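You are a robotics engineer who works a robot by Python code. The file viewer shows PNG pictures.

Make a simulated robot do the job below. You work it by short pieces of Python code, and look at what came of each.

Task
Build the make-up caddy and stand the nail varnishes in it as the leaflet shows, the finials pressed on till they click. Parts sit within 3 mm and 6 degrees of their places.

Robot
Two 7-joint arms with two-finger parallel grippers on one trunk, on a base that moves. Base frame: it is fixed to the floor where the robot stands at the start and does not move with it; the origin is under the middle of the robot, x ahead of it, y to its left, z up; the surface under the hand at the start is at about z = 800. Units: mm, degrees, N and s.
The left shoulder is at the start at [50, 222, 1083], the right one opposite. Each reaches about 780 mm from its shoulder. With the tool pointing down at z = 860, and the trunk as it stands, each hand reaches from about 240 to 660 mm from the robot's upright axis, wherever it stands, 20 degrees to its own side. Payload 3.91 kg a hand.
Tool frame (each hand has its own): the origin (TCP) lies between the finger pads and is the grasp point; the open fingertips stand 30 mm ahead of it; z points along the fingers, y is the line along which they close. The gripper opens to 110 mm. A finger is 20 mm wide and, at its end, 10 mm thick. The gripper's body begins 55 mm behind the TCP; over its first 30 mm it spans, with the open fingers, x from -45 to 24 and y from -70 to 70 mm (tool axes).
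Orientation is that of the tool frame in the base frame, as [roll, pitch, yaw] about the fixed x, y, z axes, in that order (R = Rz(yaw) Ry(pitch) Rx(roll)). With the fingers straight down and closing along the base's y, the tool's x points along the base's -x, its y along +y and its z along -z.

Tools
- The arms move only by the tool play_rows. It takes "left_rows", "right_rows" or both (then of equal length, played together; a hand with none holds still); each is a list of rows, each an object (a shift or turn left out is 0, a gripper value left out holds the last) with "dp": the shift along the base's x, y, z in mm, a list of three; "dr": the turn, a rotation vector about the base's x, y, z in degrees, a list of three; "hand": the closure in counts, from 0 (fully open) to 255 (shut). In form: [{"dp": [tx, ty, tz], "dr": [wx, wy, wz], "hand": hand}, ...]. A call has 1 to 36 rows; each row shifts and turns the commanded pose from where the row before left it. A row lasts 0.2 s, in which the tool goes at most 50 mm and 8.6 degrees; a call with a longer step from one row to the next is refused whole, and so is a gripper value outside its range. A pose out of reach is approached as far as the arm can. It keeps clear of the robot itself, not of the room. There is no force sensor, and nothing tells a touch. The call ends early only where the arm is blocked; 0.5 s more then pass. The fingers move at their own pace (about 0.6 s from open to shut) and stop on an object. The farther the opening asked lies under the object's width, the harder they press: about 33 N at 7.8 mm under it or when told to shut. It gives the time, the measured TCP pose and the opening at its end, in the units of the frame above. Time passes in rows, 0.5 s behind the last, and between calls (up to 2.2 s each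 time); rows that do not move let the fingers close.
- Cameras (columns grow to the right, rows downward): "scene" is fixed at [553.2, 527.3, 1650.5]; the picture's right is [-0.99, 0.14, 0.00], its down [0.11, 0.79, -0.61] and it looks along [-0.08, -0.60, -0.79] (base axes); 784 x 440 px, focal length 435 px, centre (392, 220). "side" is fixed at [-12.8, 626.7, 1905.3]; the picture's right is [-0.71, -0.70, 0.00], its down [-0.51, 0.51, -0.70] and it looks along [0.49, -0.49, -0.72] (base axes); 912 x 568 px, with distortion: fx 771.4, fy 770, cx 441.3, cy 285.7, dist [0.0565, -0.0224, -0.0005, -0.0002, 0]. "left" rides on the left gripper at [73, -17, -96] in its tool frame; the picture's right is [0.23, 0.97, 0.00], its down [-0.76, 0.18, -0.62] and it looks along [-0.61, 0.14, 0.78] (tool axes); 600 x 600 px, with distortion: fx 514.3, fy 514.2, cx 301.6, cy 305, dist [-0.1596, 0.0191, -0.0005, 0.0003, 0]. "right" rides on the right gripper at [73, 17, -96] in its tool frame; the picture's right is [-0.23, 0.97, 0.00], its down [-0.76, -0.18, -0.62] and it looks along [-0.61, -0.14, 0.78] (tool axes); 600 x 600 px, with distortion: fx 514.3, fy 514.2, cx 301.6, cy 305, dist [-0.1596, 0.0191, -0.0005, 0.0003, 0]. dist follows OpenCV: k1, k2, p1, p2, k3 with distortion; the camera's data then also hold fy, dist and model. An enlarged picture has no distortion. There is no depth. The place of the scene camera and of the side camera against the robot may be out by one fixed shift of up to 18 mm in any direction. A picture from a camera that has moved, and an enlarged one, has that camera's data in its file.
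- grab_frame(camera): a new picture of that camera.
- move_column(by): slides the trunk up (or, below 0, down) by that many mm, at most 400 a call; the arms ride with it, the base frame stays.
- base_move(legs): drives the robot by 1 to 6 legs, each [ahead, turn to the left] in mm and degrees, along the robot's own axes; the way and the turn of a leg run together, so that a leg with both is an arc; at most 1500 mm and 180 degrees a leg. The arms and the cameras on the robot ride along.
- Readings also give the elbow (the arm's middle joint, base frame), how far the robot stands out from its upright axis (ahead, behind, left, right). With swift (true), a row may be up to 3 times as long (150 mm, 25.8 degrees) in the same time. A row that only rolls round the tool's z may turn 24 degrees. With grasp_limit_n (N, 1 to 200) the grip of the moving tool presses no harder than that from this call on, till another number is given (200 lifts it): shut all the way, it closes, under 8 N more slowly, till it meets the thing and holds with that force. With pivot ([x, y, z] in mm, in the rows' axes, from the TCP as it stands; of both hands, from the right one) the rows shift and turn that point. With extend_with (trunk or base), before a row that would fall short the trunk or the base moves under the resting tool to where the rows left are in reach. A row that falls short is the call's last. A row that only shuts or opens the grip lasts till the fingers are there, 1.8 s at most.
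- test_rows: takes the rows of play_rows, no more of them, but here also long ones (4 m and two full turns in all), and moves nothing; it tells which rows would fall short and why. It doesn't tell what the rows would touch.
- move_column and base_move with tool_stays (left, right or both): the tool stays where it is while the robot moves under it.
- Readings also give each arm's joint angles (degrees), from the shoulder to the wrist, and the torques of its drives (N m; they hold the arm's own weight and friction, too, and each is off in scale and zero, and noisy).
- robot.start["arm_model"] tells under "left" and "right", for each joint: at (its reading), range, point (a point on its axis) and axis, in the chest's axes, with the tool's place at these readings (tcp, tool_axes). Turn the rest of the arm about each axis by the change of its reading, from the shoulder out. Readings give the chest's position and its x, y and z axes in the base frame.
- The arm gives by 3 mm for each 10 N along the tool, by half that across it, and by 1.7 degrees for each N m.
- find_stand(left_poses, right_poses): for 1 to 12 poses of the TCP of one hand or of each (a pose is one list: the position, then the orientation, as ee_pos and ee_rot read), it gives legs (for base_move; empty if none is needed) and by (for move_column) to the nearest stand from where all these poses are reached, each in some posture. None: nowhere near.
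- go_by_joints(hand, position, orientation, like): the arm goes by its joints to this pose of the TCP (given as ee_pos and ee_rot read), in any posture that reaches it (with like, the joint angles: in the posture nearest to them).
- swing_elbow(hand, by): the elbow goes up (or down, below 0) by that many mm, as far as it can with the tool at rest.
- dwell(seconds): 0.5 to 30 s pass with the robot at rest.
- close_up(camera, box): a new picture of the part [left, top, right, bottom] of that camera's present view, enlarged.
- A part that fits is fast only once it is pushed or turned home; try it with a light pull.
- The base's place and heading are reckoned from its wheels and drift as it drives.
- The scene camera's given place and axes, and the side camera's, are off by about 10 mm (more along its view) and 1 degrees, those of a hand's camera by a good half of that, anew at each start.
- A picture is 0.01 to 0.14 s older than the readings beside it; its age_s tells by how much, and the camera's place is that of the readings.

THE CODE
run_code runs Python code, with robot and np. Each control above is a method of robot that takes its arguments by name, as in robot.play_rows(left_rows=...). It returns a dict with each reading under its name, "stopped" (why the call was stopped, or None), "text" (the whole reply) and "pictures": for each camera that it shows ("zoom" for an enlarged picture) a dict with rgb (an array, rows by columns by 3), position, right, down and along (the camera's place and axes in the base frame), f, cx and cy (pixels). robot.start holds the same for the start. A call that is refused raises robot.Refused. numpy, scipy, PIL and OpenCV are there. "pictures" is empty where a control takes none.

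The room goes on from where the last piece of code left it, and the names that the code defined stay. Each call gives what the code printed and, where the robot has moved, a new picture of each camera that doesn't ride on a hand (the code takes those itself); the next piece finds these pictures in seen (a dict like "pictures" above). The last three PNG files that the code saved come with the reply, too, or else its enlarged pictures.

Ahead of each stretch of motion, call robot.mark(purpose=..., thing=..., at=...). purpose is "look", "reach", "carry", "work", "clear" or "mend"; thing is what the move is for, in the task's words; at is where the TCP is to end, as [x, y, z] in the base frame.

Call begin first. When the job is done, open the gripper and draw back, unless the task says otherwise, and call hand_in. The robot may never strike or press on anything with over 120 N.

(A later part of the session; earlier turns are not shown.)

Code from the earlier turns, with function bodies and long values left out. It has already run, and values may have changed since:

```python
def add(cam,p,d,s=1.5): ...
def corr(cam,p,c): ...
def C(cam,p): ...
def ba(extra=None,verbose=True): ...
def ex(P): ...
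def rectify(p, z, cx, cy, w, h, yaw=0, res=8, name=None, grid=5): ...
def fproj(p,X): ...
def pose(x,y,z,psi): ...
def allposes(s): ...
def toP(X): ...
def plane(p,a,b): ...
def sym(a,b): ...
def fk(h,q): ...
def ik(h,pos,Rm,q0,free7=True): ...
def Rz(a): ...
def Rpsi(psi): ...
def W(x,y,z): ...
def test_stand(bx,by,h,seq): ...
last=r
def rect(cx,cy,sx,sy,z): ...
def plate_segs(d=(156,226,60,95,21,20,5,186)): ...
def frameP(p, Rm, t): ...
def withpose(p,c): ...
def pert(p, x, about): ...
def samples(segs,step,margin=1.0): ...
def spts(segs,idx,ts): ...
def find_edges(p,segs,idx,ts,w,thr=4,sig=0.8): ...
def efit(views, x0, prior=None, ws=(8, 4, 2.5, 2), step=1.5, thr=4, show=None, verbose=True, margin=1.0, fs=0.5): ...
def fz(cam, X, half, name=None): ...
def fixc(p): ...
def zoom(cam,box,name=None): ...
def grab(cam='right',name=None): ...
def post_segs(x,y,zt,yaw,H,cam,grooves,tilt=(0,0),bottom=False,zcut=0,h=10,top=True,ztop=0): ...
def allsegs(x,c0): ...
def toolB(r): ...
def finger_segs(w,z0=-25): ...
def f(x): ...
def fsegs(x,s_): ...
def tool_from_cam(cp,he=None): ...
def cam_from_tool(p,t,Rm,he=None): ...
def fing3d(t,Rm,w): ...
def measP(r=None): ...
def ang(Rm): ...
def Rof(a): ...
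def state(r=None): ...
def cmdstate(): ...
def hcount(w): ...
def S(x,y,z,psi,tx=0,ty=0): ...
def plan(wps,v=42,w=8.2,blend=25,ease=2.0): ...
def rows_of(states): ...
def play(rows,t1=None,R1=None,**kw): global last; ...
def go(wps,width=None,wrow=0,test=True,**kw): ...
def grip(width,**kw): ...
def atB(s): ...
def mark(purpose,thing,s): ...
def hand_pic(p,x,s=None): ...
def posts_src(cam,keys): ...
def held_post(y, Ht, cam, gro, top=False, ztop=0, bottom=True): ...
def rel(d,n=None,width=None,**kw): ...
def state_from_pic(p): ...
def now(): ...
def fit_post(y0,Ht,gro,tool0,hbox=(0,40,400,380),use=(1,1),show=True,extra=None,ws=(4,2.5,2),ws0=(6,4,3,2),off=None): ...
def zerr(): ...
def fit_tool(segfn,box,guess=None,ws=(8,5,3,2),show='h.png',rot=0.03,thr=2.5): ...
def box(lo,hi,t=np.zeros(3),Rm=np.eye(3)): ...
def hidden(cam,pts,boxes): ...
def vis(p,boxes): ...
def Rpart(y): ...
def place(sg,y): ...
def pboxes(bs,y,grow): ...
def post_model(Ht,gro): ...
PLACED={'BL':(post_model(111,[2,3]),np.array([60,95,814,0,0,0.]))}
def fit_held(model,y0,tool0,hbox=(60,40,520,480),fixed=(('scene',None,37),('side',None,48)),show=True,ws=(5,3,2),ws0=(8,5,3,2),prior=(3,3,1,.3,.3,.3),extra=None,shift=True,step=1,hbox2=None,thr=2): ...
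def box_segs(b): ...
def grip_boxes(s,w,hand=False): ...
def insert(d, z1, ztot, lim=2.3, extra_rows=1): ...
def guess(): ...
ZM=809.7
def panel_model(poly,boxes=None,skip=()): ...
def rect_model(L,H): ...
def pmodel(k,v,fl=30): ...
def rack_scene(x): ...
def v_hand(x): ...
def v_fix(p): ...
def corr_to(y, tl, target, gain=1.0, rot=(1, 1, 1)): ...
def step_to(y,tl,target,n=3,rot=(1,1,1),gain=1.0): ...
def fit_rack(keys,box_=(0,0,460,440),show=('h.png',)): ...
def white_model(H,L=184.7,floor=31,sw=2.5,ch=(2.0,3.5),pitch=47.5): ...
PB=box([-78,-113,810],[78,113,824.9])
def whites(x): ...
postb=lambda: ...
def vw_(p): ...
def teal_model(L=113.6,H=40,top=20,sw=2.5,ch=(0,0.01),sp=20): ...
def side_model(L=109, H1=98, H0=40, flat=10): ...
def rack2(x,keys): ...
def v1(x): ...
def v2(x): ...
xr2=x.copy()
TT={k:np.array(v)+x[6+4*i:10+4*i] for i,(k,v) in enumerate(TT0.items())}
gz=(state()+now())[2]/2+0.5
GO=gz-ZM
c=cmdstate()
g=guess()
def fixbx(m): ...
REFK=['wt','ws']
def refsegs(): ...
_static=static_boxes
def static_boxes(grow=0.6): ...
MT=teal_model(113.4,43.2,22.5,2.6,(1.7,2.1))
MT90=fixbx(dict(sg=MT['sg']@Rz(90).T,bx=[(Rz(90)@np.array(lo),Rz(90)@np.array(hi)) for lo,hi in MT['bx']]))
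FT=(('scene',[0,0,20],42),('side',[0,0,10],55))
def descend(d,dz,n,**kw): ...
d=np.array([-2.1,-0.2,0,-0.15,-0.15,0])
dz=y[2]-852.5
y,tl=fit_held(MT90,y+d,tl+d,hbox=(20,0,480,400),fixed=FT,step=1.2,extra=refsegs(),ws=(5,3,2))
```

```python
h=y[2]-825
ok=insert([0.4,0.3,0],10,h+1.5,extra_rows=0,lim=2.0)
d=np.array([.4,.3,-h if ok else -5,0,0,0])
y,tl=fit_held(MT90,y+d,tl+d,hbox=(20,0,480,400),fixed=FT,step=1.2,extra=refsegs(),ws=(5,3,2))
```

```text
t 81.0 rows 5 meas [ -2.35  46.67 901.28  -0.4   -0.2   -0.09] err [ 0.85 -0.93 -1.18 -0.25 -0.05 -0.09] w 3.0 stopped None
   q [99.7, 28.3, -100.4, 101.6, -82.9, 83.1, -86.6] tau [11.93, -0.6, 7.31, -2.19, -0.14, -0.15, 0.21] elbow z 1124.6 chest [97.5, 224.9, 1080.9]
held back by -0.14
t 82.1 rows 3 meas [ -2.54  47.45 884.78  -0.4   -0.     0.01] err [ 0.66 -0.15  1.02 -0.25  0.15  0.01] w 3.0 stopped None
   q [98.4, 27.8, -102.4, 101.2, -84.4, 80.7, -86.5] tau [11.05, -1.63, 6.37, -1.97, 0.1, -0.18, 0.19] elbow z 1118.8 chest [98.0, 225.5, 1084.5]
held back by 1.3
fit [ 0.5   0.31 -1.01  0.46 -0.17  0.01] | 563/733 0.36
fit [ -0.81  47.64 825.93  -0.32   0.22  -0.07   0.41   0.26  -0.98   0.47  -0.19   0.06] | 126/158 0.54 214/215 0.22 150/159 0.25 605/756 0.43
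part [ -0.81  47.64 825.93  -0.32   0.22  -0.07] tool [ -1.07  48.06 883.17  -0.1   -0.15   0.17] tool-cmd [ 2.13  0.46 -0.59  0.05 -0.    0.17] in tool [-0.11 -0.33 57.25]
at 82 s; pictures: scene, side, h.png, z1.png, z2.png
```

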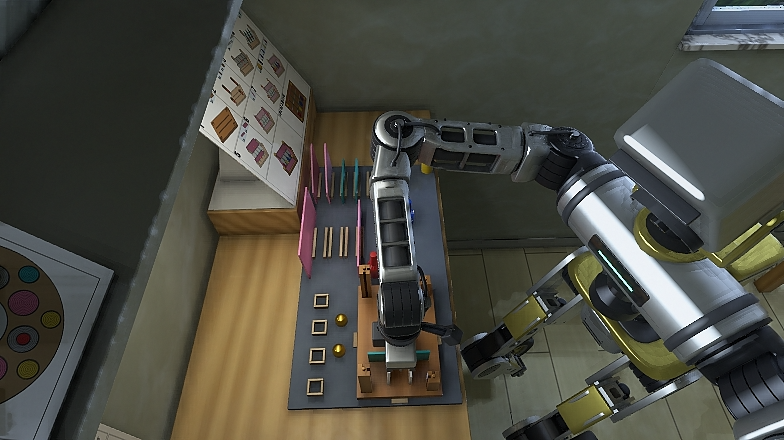

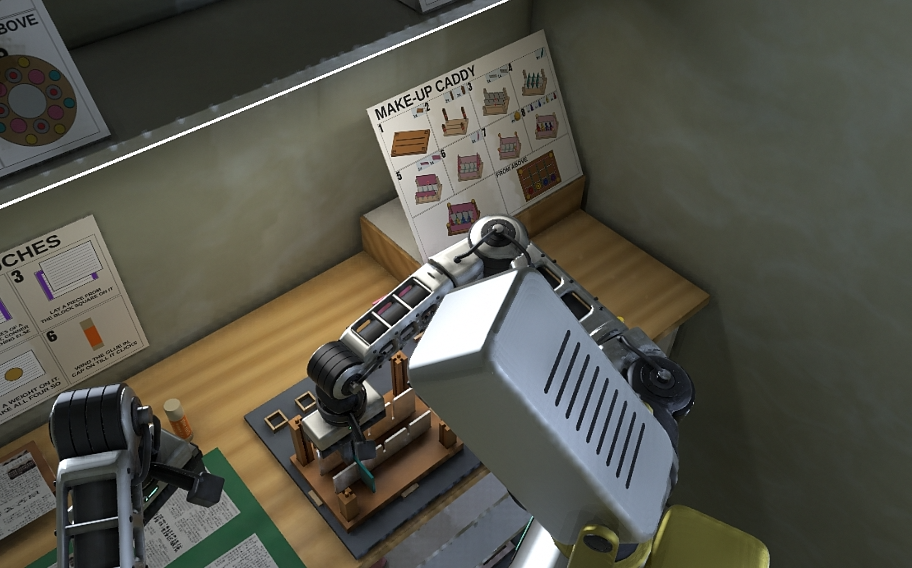

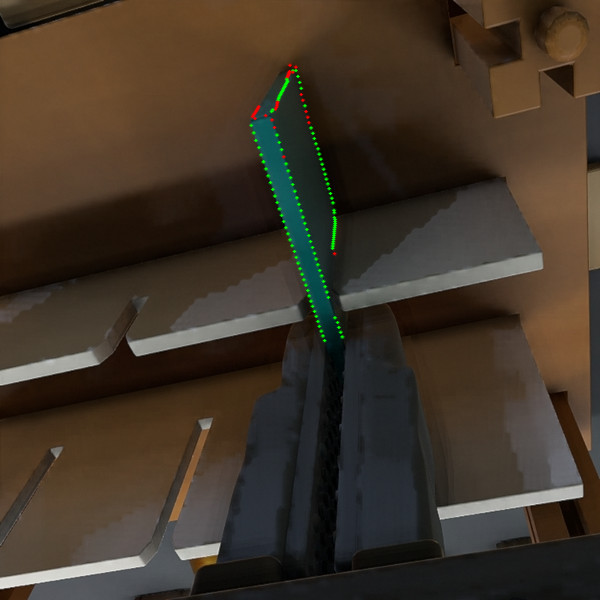

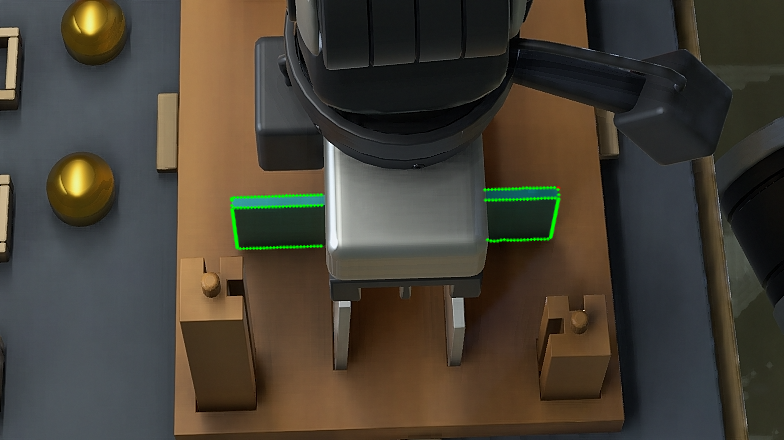

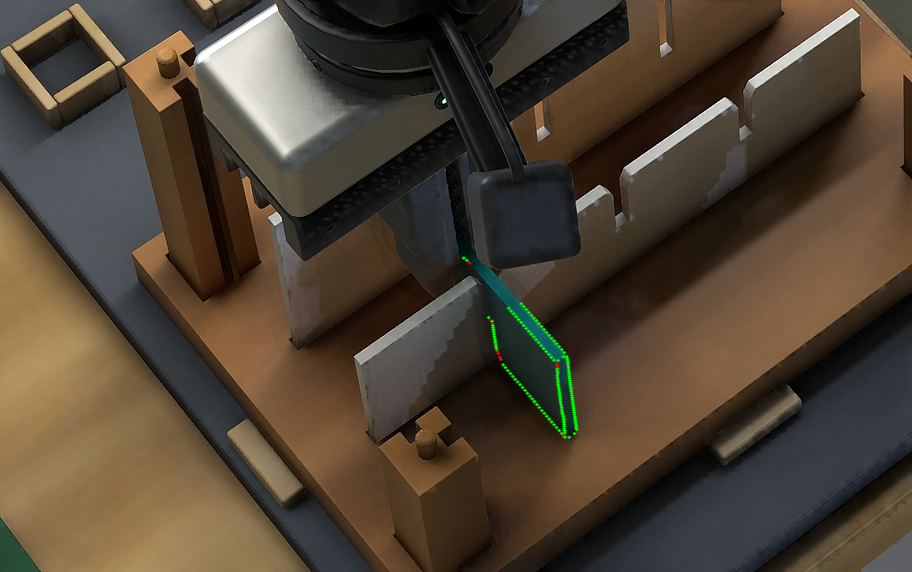

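```python
PLACED['t1']=(MT90,np.array([-0.8,47.4,825,0,0,0.]))
mark('clear','teal divider',[0,47,970]);grip(17)
def to_teal(k):
    c=cmdstate();v=TT[k];mark('reach','teal divider',[v[0],v[1],867])
    go([S(c[0],c[1],978,0),S(30,-220,978,-55),S(v[0]-4,v[1]+.5,950,-90),S(v[0]-4,v[1]+.5,896,-90)],blend=30)
def fit_rack2(keys,box_=(170,0,600,400),show=('h.png',)):
    s0=guess();hz=zoom('right',box_);sg,bx=rack2(xr2,keys)
    x=efit([lambda x:(vis(hand_pic(hz,x,s0),bx+grip_boxes(s0+x,last['right_width'],True)),sg)],np.zeros(6),prior=[2,2,1,.03,.03,.03],ws=(10,6,3,2),step=1.5,thr=3,show=list(show))
    tl=s0+x;print('tool',tl,'tool-cmd',tl-cmdstate());return tl
to_teal('t2');tl=fit_rack2(['t2','t3','s1','s2'])
def fit_placed(keys,prior=(1,1,.5,1,1,.3),show=(None,'z2.png'),X=(0,0,850),hs=(66,78),ws=(5,3,2),cams=('scene','side'),gb=True):
    pics=[fz(c_,list(X),h_) for c_,h_ in zip(cams,hs)];gbx=grip_boxes(state(),last['right_width']) if gb else []
    def v(p):
        def f(x):
            ms=[(PLACED[k][0],PLACED[k][1]+x[6*i:6*i+6]) for i,k in enumerate(keys)]
            bx=[b_ for m,y_ in ms for b_ in pboxes(m['bx'],y_,-.12)]+[b_ for k,(m,y_) in PLACED.items() if k not in keys for b_ in pboxes(m['bx'],y_,0.5)]+[PB]+gbx
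            return vis(p,bx),np.concatenate([place(m['sg'],y_) for m,y_ in ms])
        return f
    x=efit([v(p) for p in pics],np.zeros(6*len(keys)),prior=list(prior)*len(keys),ws=ws,step=1.5,thr=3,show=list(show),verbose=False)
    print(' '.join('%d/%d %.2f'%((np.abs(r)<1).sum(),len(r),np.median(np.abs(r)) if len(r) else -1) for r in efit.rr))
    for i,k in enumerate(keys): PLACED[k]=(PLACED[k][0],PLACED[k][1]+x[6*i:6*i+6]);print(k,PLACED[k][1])
fit_placed(['wt','ws','t1'])
```

```text
t 82.6 rows 1 meas [ -2.37  47.77 882.08  -0.4   -0.     0.01] err [ 0.83  0.17 -1.68 -0.25  0.15  0.01] w 16.8 stopped None
   q [98.3, 27.8, -102.5, 101.3, -84.4, 80.6, -86.4] tau [12.67, -1.05, 7.22, -1.89, -0.12, -0.02, 0.23] elbow z 1118.9 chest [98.1, 225.6, 1084.2]
t 86.2 rows 16 meas [  85.68 -404.63  898.48    0.      0.1   -90.09] err [ 3.77 -1.91  2.48  0.    0.1  -0.09] w 16.8 stopped None
   q [102.1, 93.0, -100.8, 94.4, -90.5, 91.6, -67.1] tau [5.28, -3.64, 7.58, -1.14, -0.18, 0.01, 0.18] elbow z 1082.1 chest [97.4, 224.8, 1083.2]
fit [ 0.13 -0.33 -0.3  -0.    0.13 -0.24] | 646/691 0.33
tool [  85.83 -403.01  897.44   -0.      0.13  -90.24] tool-cmd [ 3.91 -0.29  1.44 -0.    0.13 -0.24]
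1201/1326 0.19 1261/1315 0.18
wt [ 19.44   0.59 815.07   0.05  -1.2   -0.02]
ws [-20.82   0.6  814.96   0.02   0.45   0.07]
t1 [ -0.95  47.59 825.56   0.18   0.38  -0.16]
at 86 s; pictures: scene, side, h.png, z2.png
```

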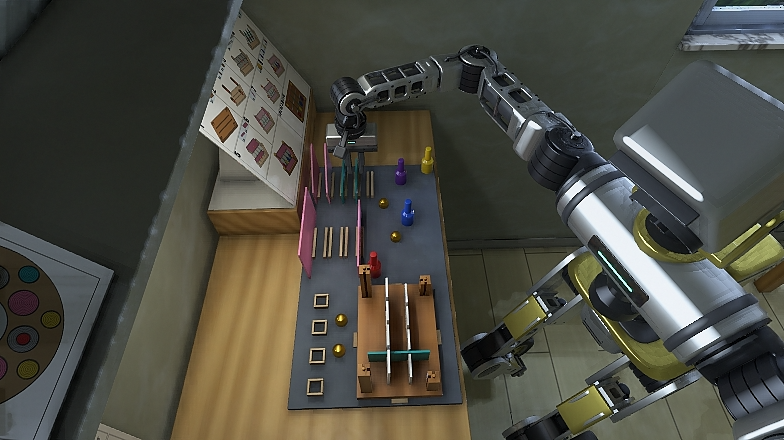

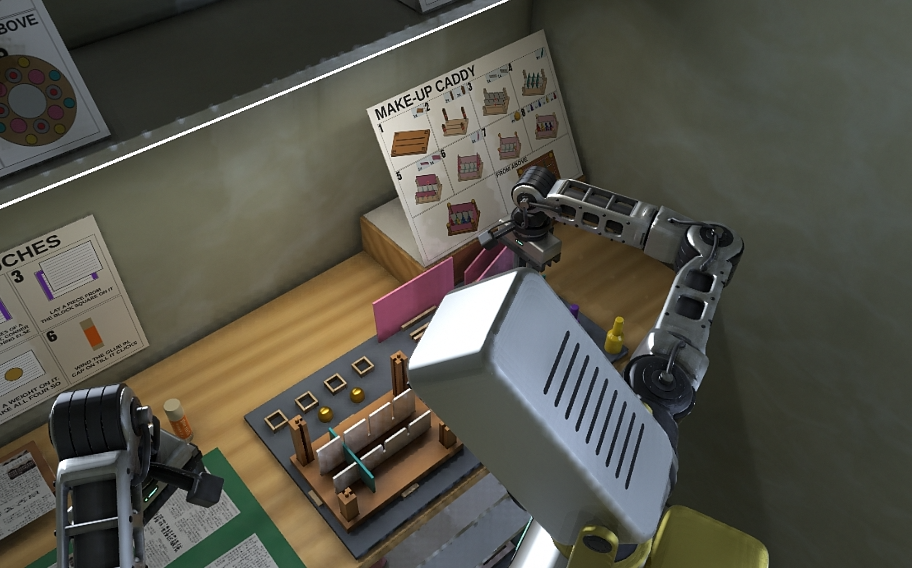

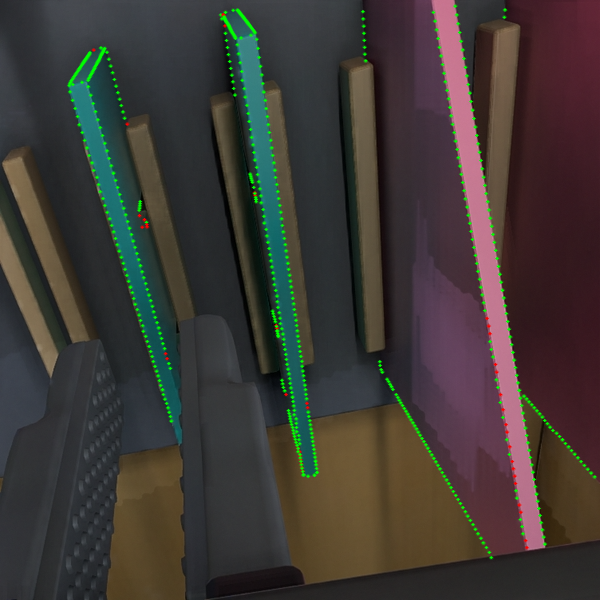

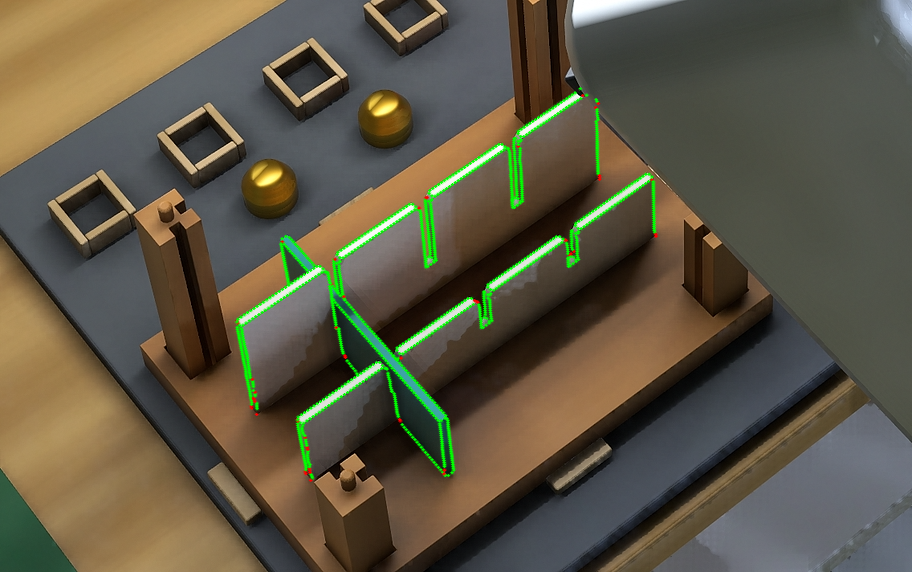

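```python
def carry_teal(k,yt):
    global GO
    v=TT[k];rel(np.r_[[v[0],v[1],867.5]-tl[:3]],v=25);grip(0)
    GO=(state()+now())[2]/2+0.3-ZM;print(GO);c=cmdstate();mark('carry','teal divider',[0,yt,825+GO])
    go([S(c[0],c[1],960,-90),S(20,-230,1008,-45),S(-3,yt+.3,1008,0),S(-3,yt+.3,903+GO,0)],blend=30)
    g=guess()
    return fit_held(MT90,[g[0],g[1]-.4,g[2]-GO,0,0,0],g,hbox=(20,0,560,400),fixed=FT,step=1.2,extra=refsegs(),ws=(8,5,3,2))
y,tl=carry_teal('t2',0.5)
```

```text
t 87.3 rows 3 meas [  83.86 -403.61  867.88    0.      0.1   -90.09] err [ 1.86 -0.69  1.82  0.    0.1  -0.09] w 16.8 stopped None
   q [98.7, 93.0, -103.2, 94.5, -90.8, 85.7, -67.0] tau [5.39, -2.76, 7.12, -0.86, -0.05, -0.16, 0.15] elbow z 1080.6 chest [97.3, 224.8, 1083.2]
t 87.8 rows 1 meas [  84.95 -403.4   867.48   -0.      0.1   -89.99] err [ 2.95 -0.47  1.42 -0.    0.1   0.01] w 2.8 stopped None
   q [98.7, 93.0, -103.2, 94.5, -90.8, 85.6, -67.0] tau [5.0, -1.96, 6.84, -1.11, 0.08, 0.26, 0.23] elbow z 1080.6 chest [97.5, 224.8, 1083.2]
58.24558529132321
t 91.7 rows 16 meas [ -1.6    0.18 959.38  -0.1    0.1    0.11] err [ 1.4  -0.62 -1.86 -0.1   0.1   0.11] w 2.8 stopped None
   q [101.6, 37.6, -91.4, 107.5, -79.4, 92.8, -88.8] tau [11.58, -1.21, 7.09, -2.39, -0.1, -0.03, 0.29] elbow z 1131.1 chest [96.1, 226.4, 1082.0]
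fit [-1.83 -0.89 -0.15 -0.18 -0.37  0.11] | 892/1205 0.34
fit [ -1.25   0.62 902.48  -0.     0.29   0.08  -0.69  -1.11   0.29  -0.11   0.09   0.15] | 202/220 0.31 217/217 0.21 228/243 0.38 877/1248 0.50
part [ -1.25   0.62 902.48  -0.     0.29   0.08] tool [ -1.68   1.   960.04  -0.11   0.09   0.15] tool-cmd [ 1.32  0.2  -1.21 -0.11  0.09  0.15] in tool [-0.52 -0.26 57.56]
at 92 s; pictures: scene, side, h.png, z1.png, z2.png
```

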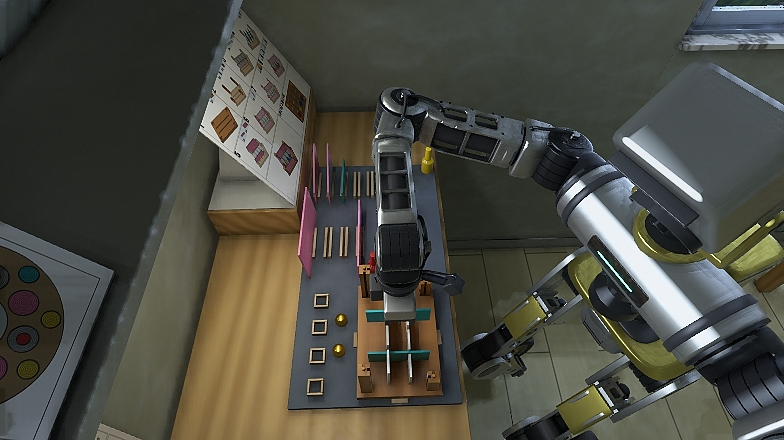

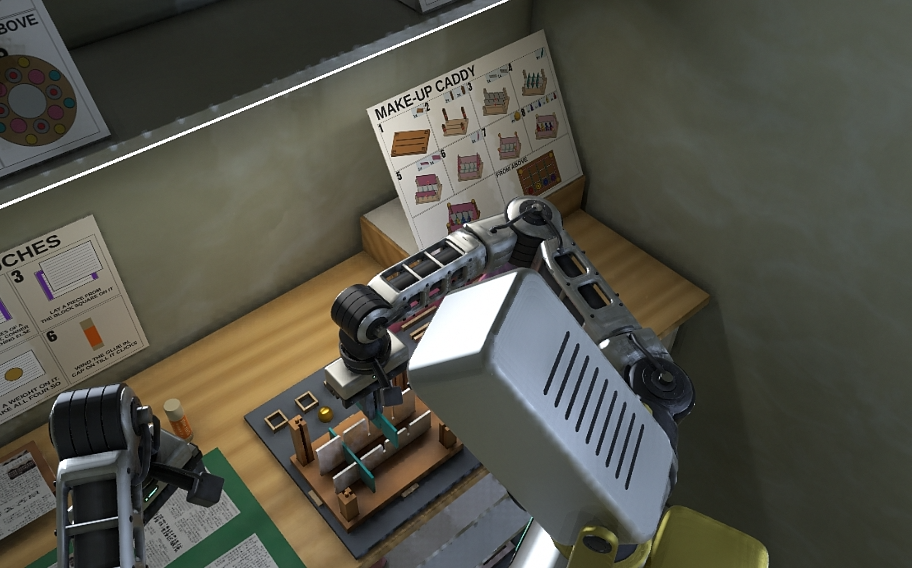

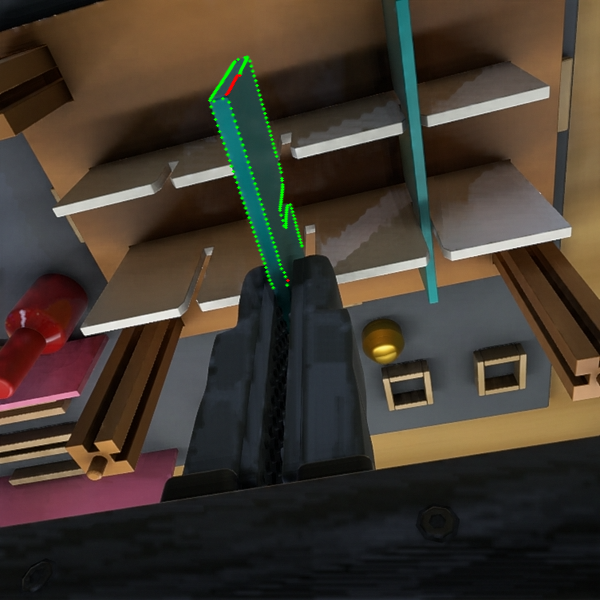

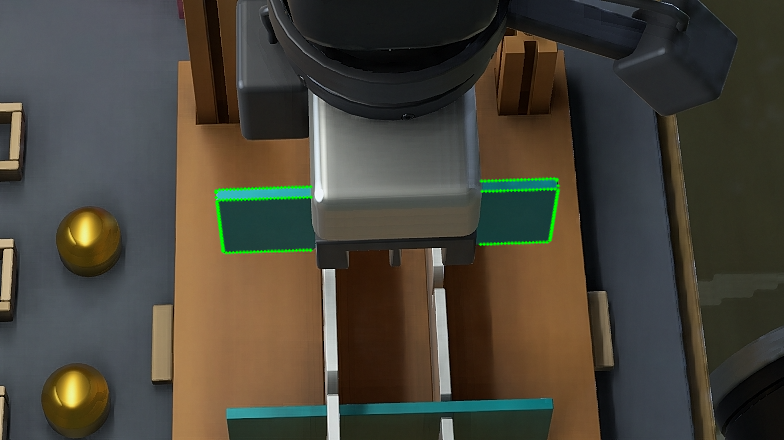

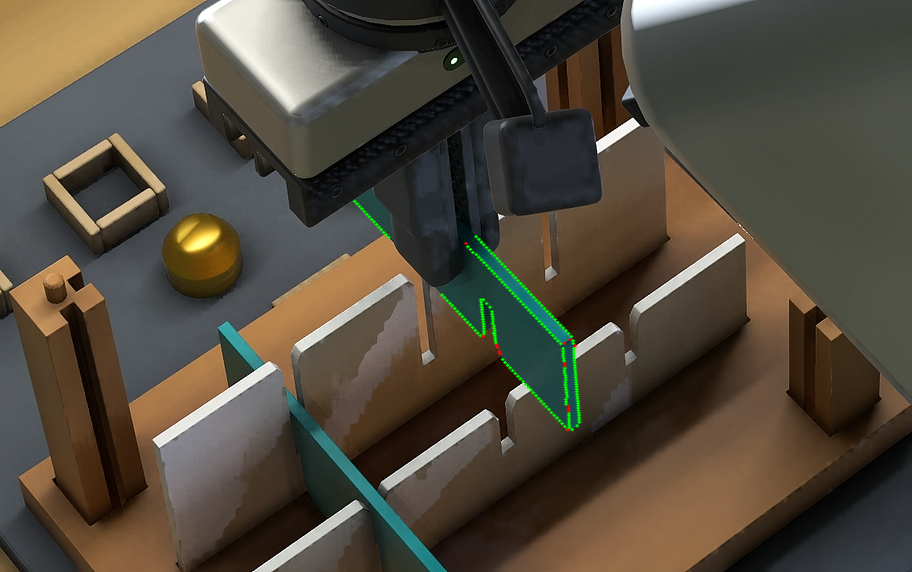

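```python
def seat_teal(d):
    e0=zerr();h=y[2]-825;descend(d,h-17,7);e=zerr()-e0;print('held back',e)
    ok=e<3.2
    if ok: rel([0,0,-(17+e+1.5)],n=3);print('held back',zerr()-e0)
    dd=np.r_[d[0],d[1],-h if ok else -(h-17-e),0,0,0]
    return fit_held(MT90,y+dd,tl+dd,hbox=(20,0,560,400),fixed=FT,step=1.2,extra=refsegs(),ws=(5,3,2))
mark('work','teal divider',[0,0.5,883])
y,tl=seat_teal([0.7,0,0])
```

```text
t 93.5 rows 7 meas [ -1.65  -1.23 898.68  -0.2    0.1    0.01] err [ 0.65 -2.03 -2.09 -0.2   0.1   0.01] w 2.8 stopped None
   q [95.2, 38.1, -95.0, 109.1, -86.6, 87.1, -88.0] tau [11.57, -0.62, 6.73, -1.52, -0.15, -0.05, 0.14] elbow z 1107.6 chest [96.1, 226.5, 1082.0]
held back 0.12497336347860255
t 94.4 rows 3 meas [  0.36  -2.22 883.88  -0.1    0.1    0.01] err [ 2.66 -3.02  1.74 -0.1   0.1   0.01] w 2.8 stopped None
   q [94.9, 37.9, -97.5, 108.9, -87.7, 84.6, -88.1] tau [10.23, -2.13, 6.1, -0.98, 0.3, -0.24, 0.22] elbow z 1101.8 chest [96.6, 224.9, 1080.1]
held back 2.9301187280865406
fit [ 0.95 -1.06 -1.28 -0.4  -0.11 -0.68] | 390/578 0.58
fit [ -0.33  -0.72 824.4   -0.08   1.1   -0.46   1.01  -1.4   -1.24  -0.21   0.16  -0.45] | 163/187 0.48 160/189 0.35 175/179 0.34 398/609 0.73
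part [ -0.33  -0.72 824.4   -0.08   1.1   -0.46] tool [  0.03  -0.4  881.33  -0.32   0.25  -0.3 ] tool-cmd [ 2.33 -1.2  -0.82 -0.32  0.25 -0.3 ] in tool [ 0.11 -0.   56.93]
at 94 s; pictures: scene, side, h.png, z1.png, z2.png
```

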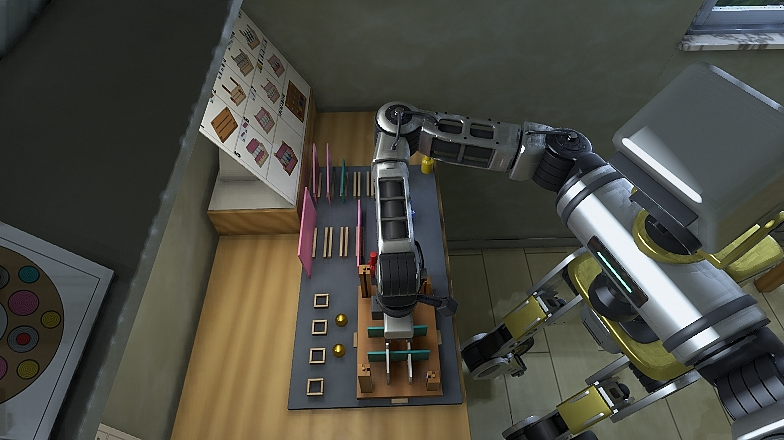

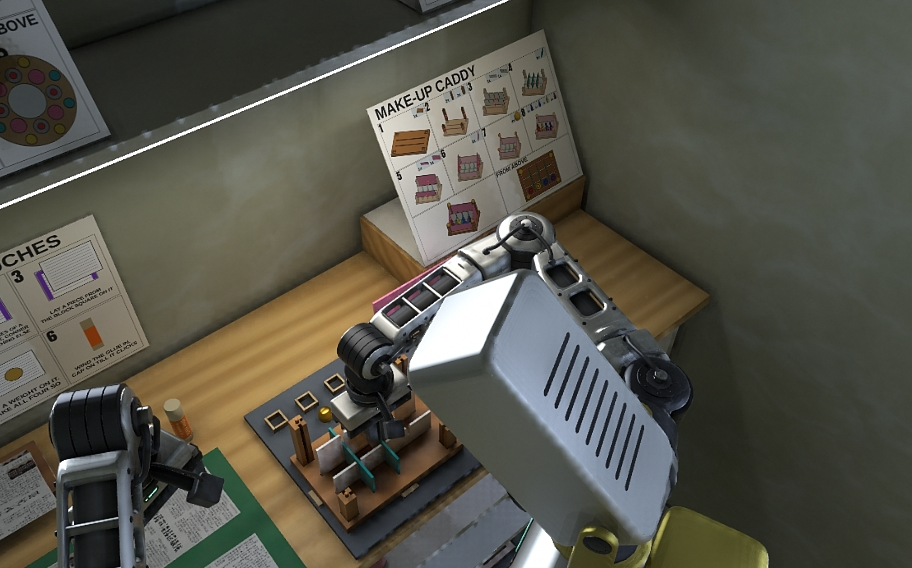

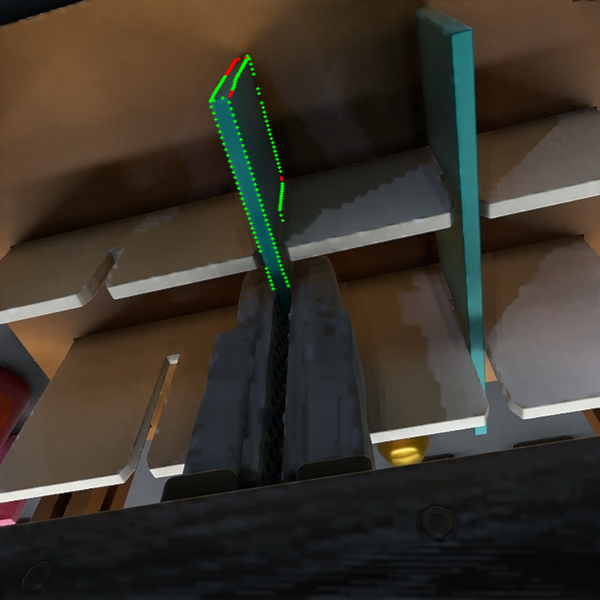

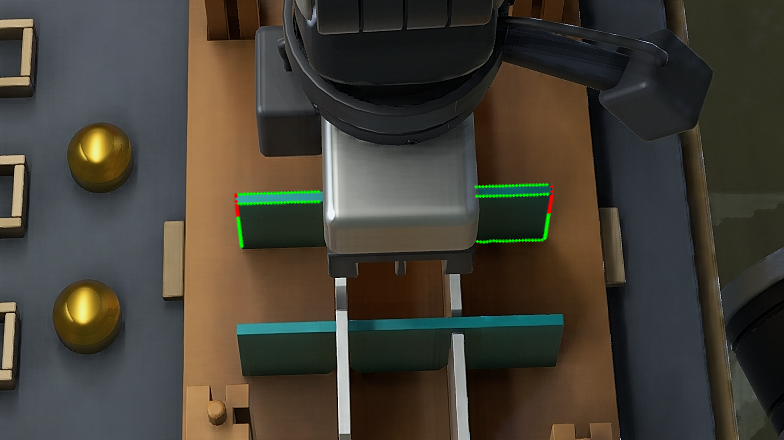

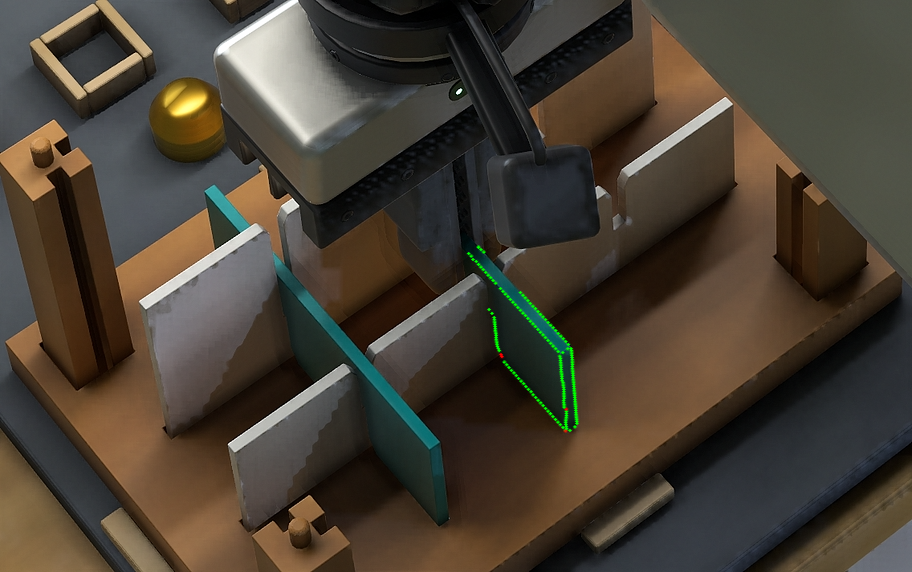

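```python
PLACED['t2']=(MT90,np.array([-0.3,-0.3,825,0,0,0.]))
mark('clear','teal divider',[0,0,970]);grip(17)
to_teal('t3');tl=fit_rack2(['t3','s1','s2'])
fit_placed(['wt','ws','t1','t2'])
```

```text
t 95.0 rows 1 meas [ -0.45  -0.3  880.88  -0.2    0.1    0.01] err [ 1.85 -1.1  -1.26 -0.2   0.1   0.01] w 16.8 stopped None
   q [94.7, 37.9, -97.7, 109.0, -87.9, 84.4, -88.0] tau [11.04, -0.92, 7.09, -1.59, -0.08, -0.07, 0.25] elbow z 1096.8 chest [96.8, 224.9, 1080.0]
t 98.7 rows 16 meas [ 117.6  -404.03  894.28    0.1     0.2   -89.69] err [ 2.67 -1.35 -1.72  0.1   0.2   0.31] w 16.8 stopped None
   q [92.7, 86.9, -92.9, 85.5, -89.7, 90.0, -70.3] tau [5.96, -1.45, 7.03, -1.67, -0.11, -0.05, 0.13] elbow z 1082.3 chest [96.9, 224.8, 1084.6]
fit [ 0.72 -0.11  0.87  0.    0.38  0.52] | 239/339 0.46
tool [ 118.87 -402.84  895.18    0.      0.38  -89.48] tool-cmd [ 3.94 -0.16 -0.82  0.    0.38  0.52]
1691/1786 0.14 1474/1528 0.17
wt [ 19.8   -0.   814.96   0.02  -0.04  -0.01]
ws [-20.94   0.34 814.96   0.02   0.66   0.  ]
t1 [ -0.57  47.5  825.48   0.34   0.31  -0.2 ]
t2 [ -0.38  -0.18 825.56   0.13   0.35  -0.15]
at 99 s; pictures: scene, side, h.png, z2.png
```

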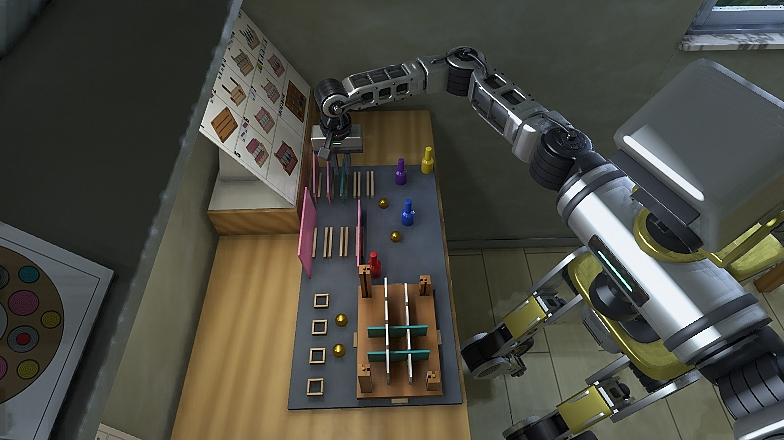

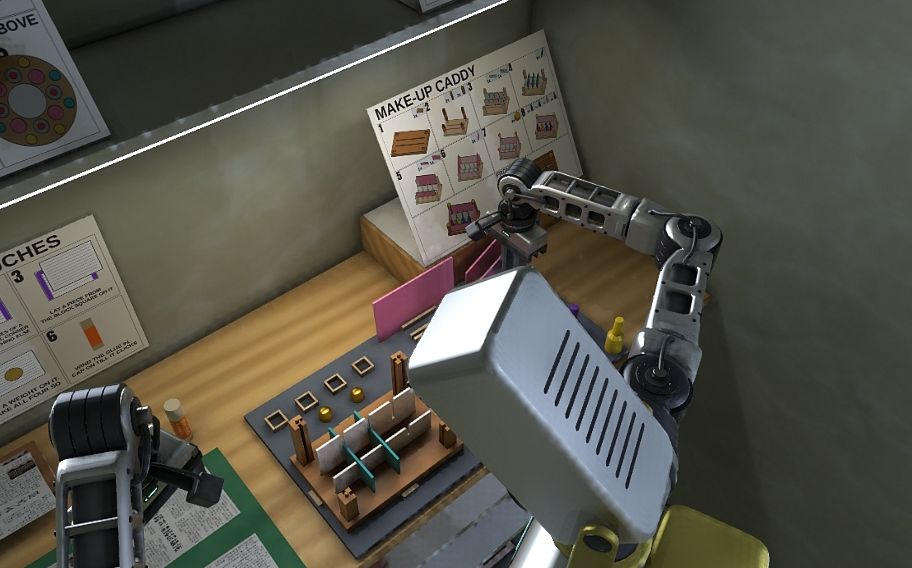

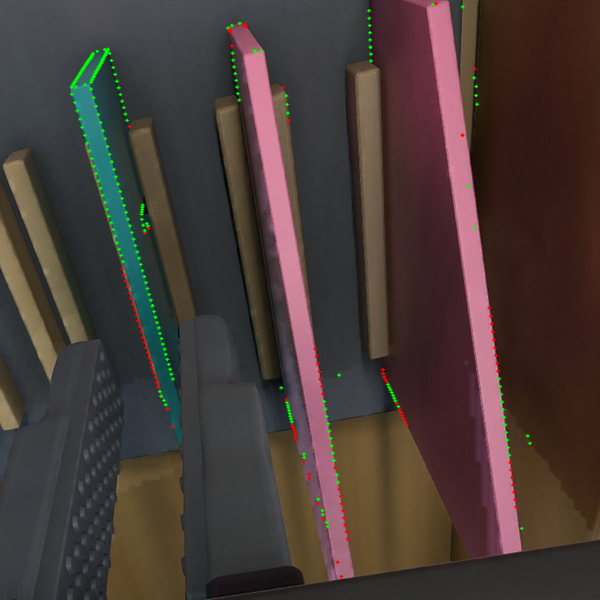

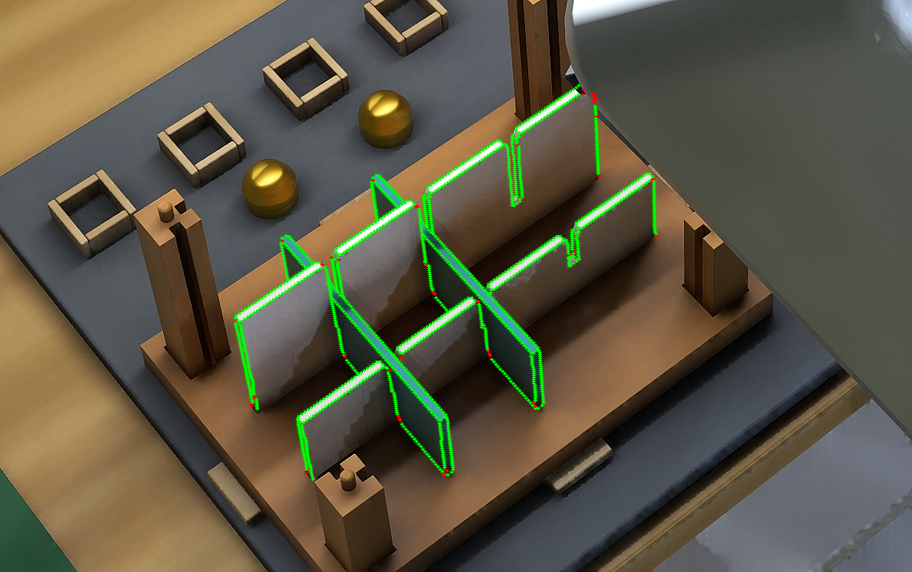

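```python
y,tl=carry_teal('t3',-47.0)
```

```text
t 99.8 rows 3 meas [ 115.96 -403.8   868.48    0.1     0.2   -89.69] err [ 0.97 -0.78  0.17  0.1   0.2   0.31] w 16.8 stopped None
   q [89.5, 86.9, -94.5, 85.6, -89.5, 85.3, -70.3] tau [6.55, -0.72, 7.03, -1.54, -0.09, -0.1, 0.22] elbow z 1083.3 chest [96.9, 224.8, 1084.6]
t 100.3 rows 1 meas [ 116.84 -404.51  867.98    0.1     0.1   -89.69] err [ 1.86 -1.49 -0.33  0.1   0.1   0.31] w 2.9 stopped None
   q [89.5, 86.7, -94.5, 85.3, -89.5, 85.2, -70.4] tau [6.08, -0.4, 6.66, -1.4, -0.01, 0.04, 0.22] elbow z 1085.4 chest [97.0, 224.8, 1084.5]
58.60675449037035
t 104.0 rows 16 meas [ -0.64 -49.2  961.28   0.     0.2   -0.09] err [ 2.36 -2.5  -0.33  0.    0.2  -0.09] w 2.9 stopped None
   q [96.8, 46.9, -84.8, 113.8, -81.5, 97.4, -91.0] tau [11.01, -2.04, 6.43, -2.52, 0.01, 0.11, 0.19] elbow z 1109.6 chest [97.1, 225.0, 1081.9]
fit [-0.93  0.08  0.02  0.09  0.11 -0.06] | 930/975 0.19
fit [ -0.77 -46.85 902.33   0.25   0.17  -0.17  -1.     0.05   0.06   0.1    0.09  -0.06] | 201/220 0.27 208/218 0.23 251/265 0.23 930/973 0.20
part [ -0.77 -46.85 902.33   0.25   0.17  -0.17] tool [ -0.69 -46.63 961.23   0.1    0.09  -0.06] tool-cmd [ 2.31  0.07 -0.37  0.1   0.09 -0.06] in tool [-0.   -0.31 58.9 ]
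at 104 s; pictures: scene, side, h.png, z1.png, z2.png
```

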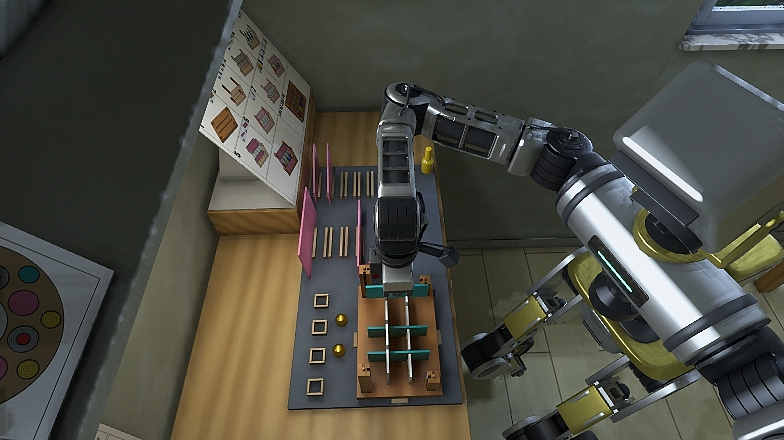

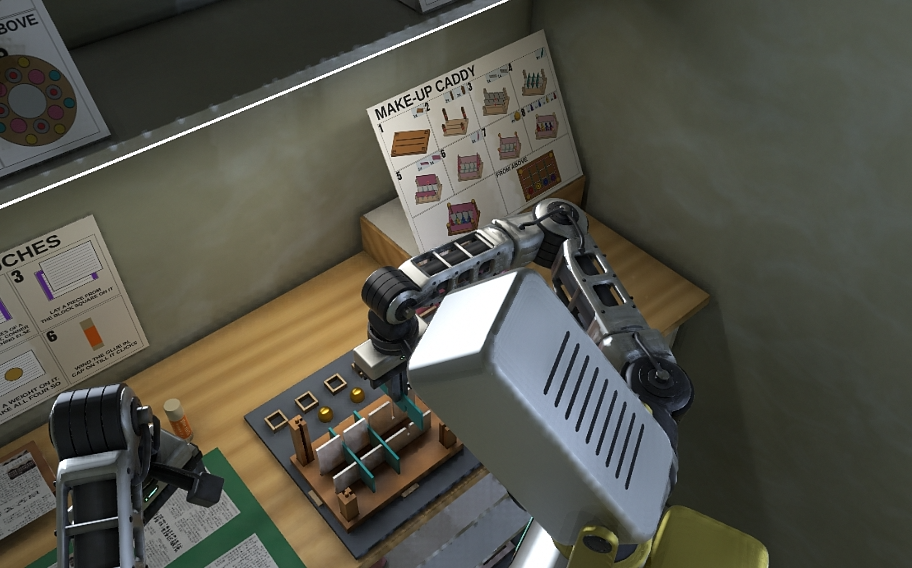

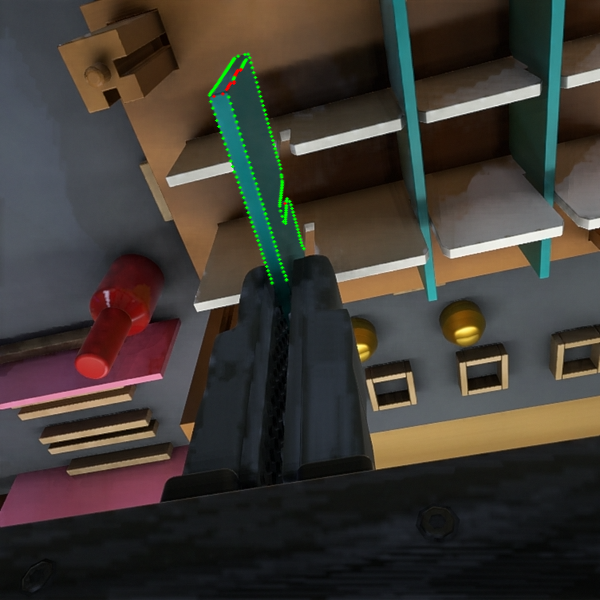

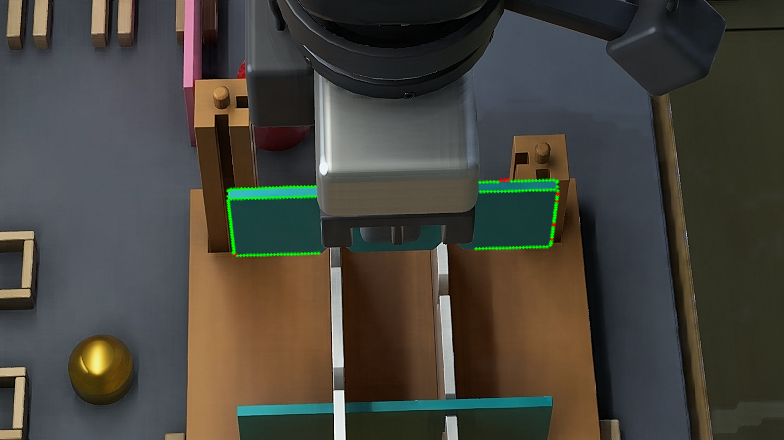

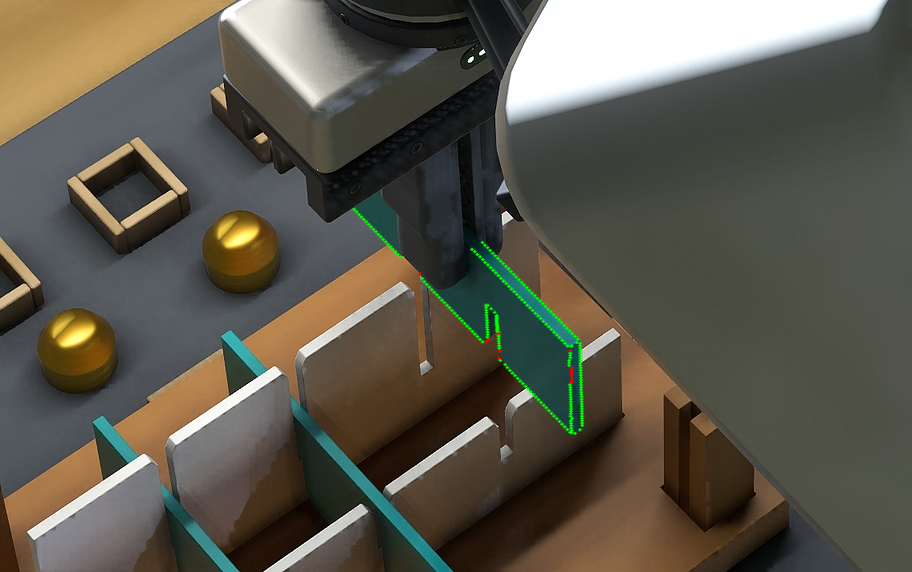

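```python
mark('work','teal divider',[0,-47,884])
y,tl=seat_teal([0.3,-0.1,0])
```

```text
t 105.7 rows 7 meas [ -1.42 -48.47 901.08   0.     0.2   -0.09] err [ 1.28 -1.67 -0.19  0.    0.2  -0.09] w 2.9 stopped None
   q [90.0, 47.8, -88.4, 115.6, -89.2, 91.4, -90.8] tau [10.35, -0.47, 6.86, -1.28, -0.14, -0.08, 0.14] elbow z 1078.7 chest [97.1, 225.0, 1081.9]
held back 0.33511550724358585
t 106.5 rows 3 meas [ -1.34 -48.26 884.18  -0.     0.2    0.01] err [ 1.36 -1.46  1.74 -0.    0.2   0.01] w 2.9 stopped None
   q [88.0, 47.8, -89.5, 115.6, -91.6, 89.7, -90.9] tau [9.21, -0.74, 6.3, -1.74, 0.01, -0.16, 0.17] elbow z 1075.8 chest [97.0, 225.0, 1081.9]
held back 2.7132924133209144
fit [ 1.8  -0.   -0.2  -0.72  1.61 -0.35] | 458/514 0.27
fit [  1.34 -47.39 826.72   0.12  -0.43   0.21   1.54  -0.47   0.45  -0.05   1.69   0.04] | 130/150 0.25 162/170 0.31 111/125 0.42 429/534 0.24
part [  1.34 -47.39 826.72   0.12  -0.43   0.21] tool [  1.15 -47.2  884.35   0.05   1.78  -0.01] tool-cmd [ 3.85 -0.4   1.91  0.05  1.78 -0.01] in tool [-1.99 -0.24 57.6 ]
at 107 s; pictures: scene, side, h.png, z1.png, z2.png
```

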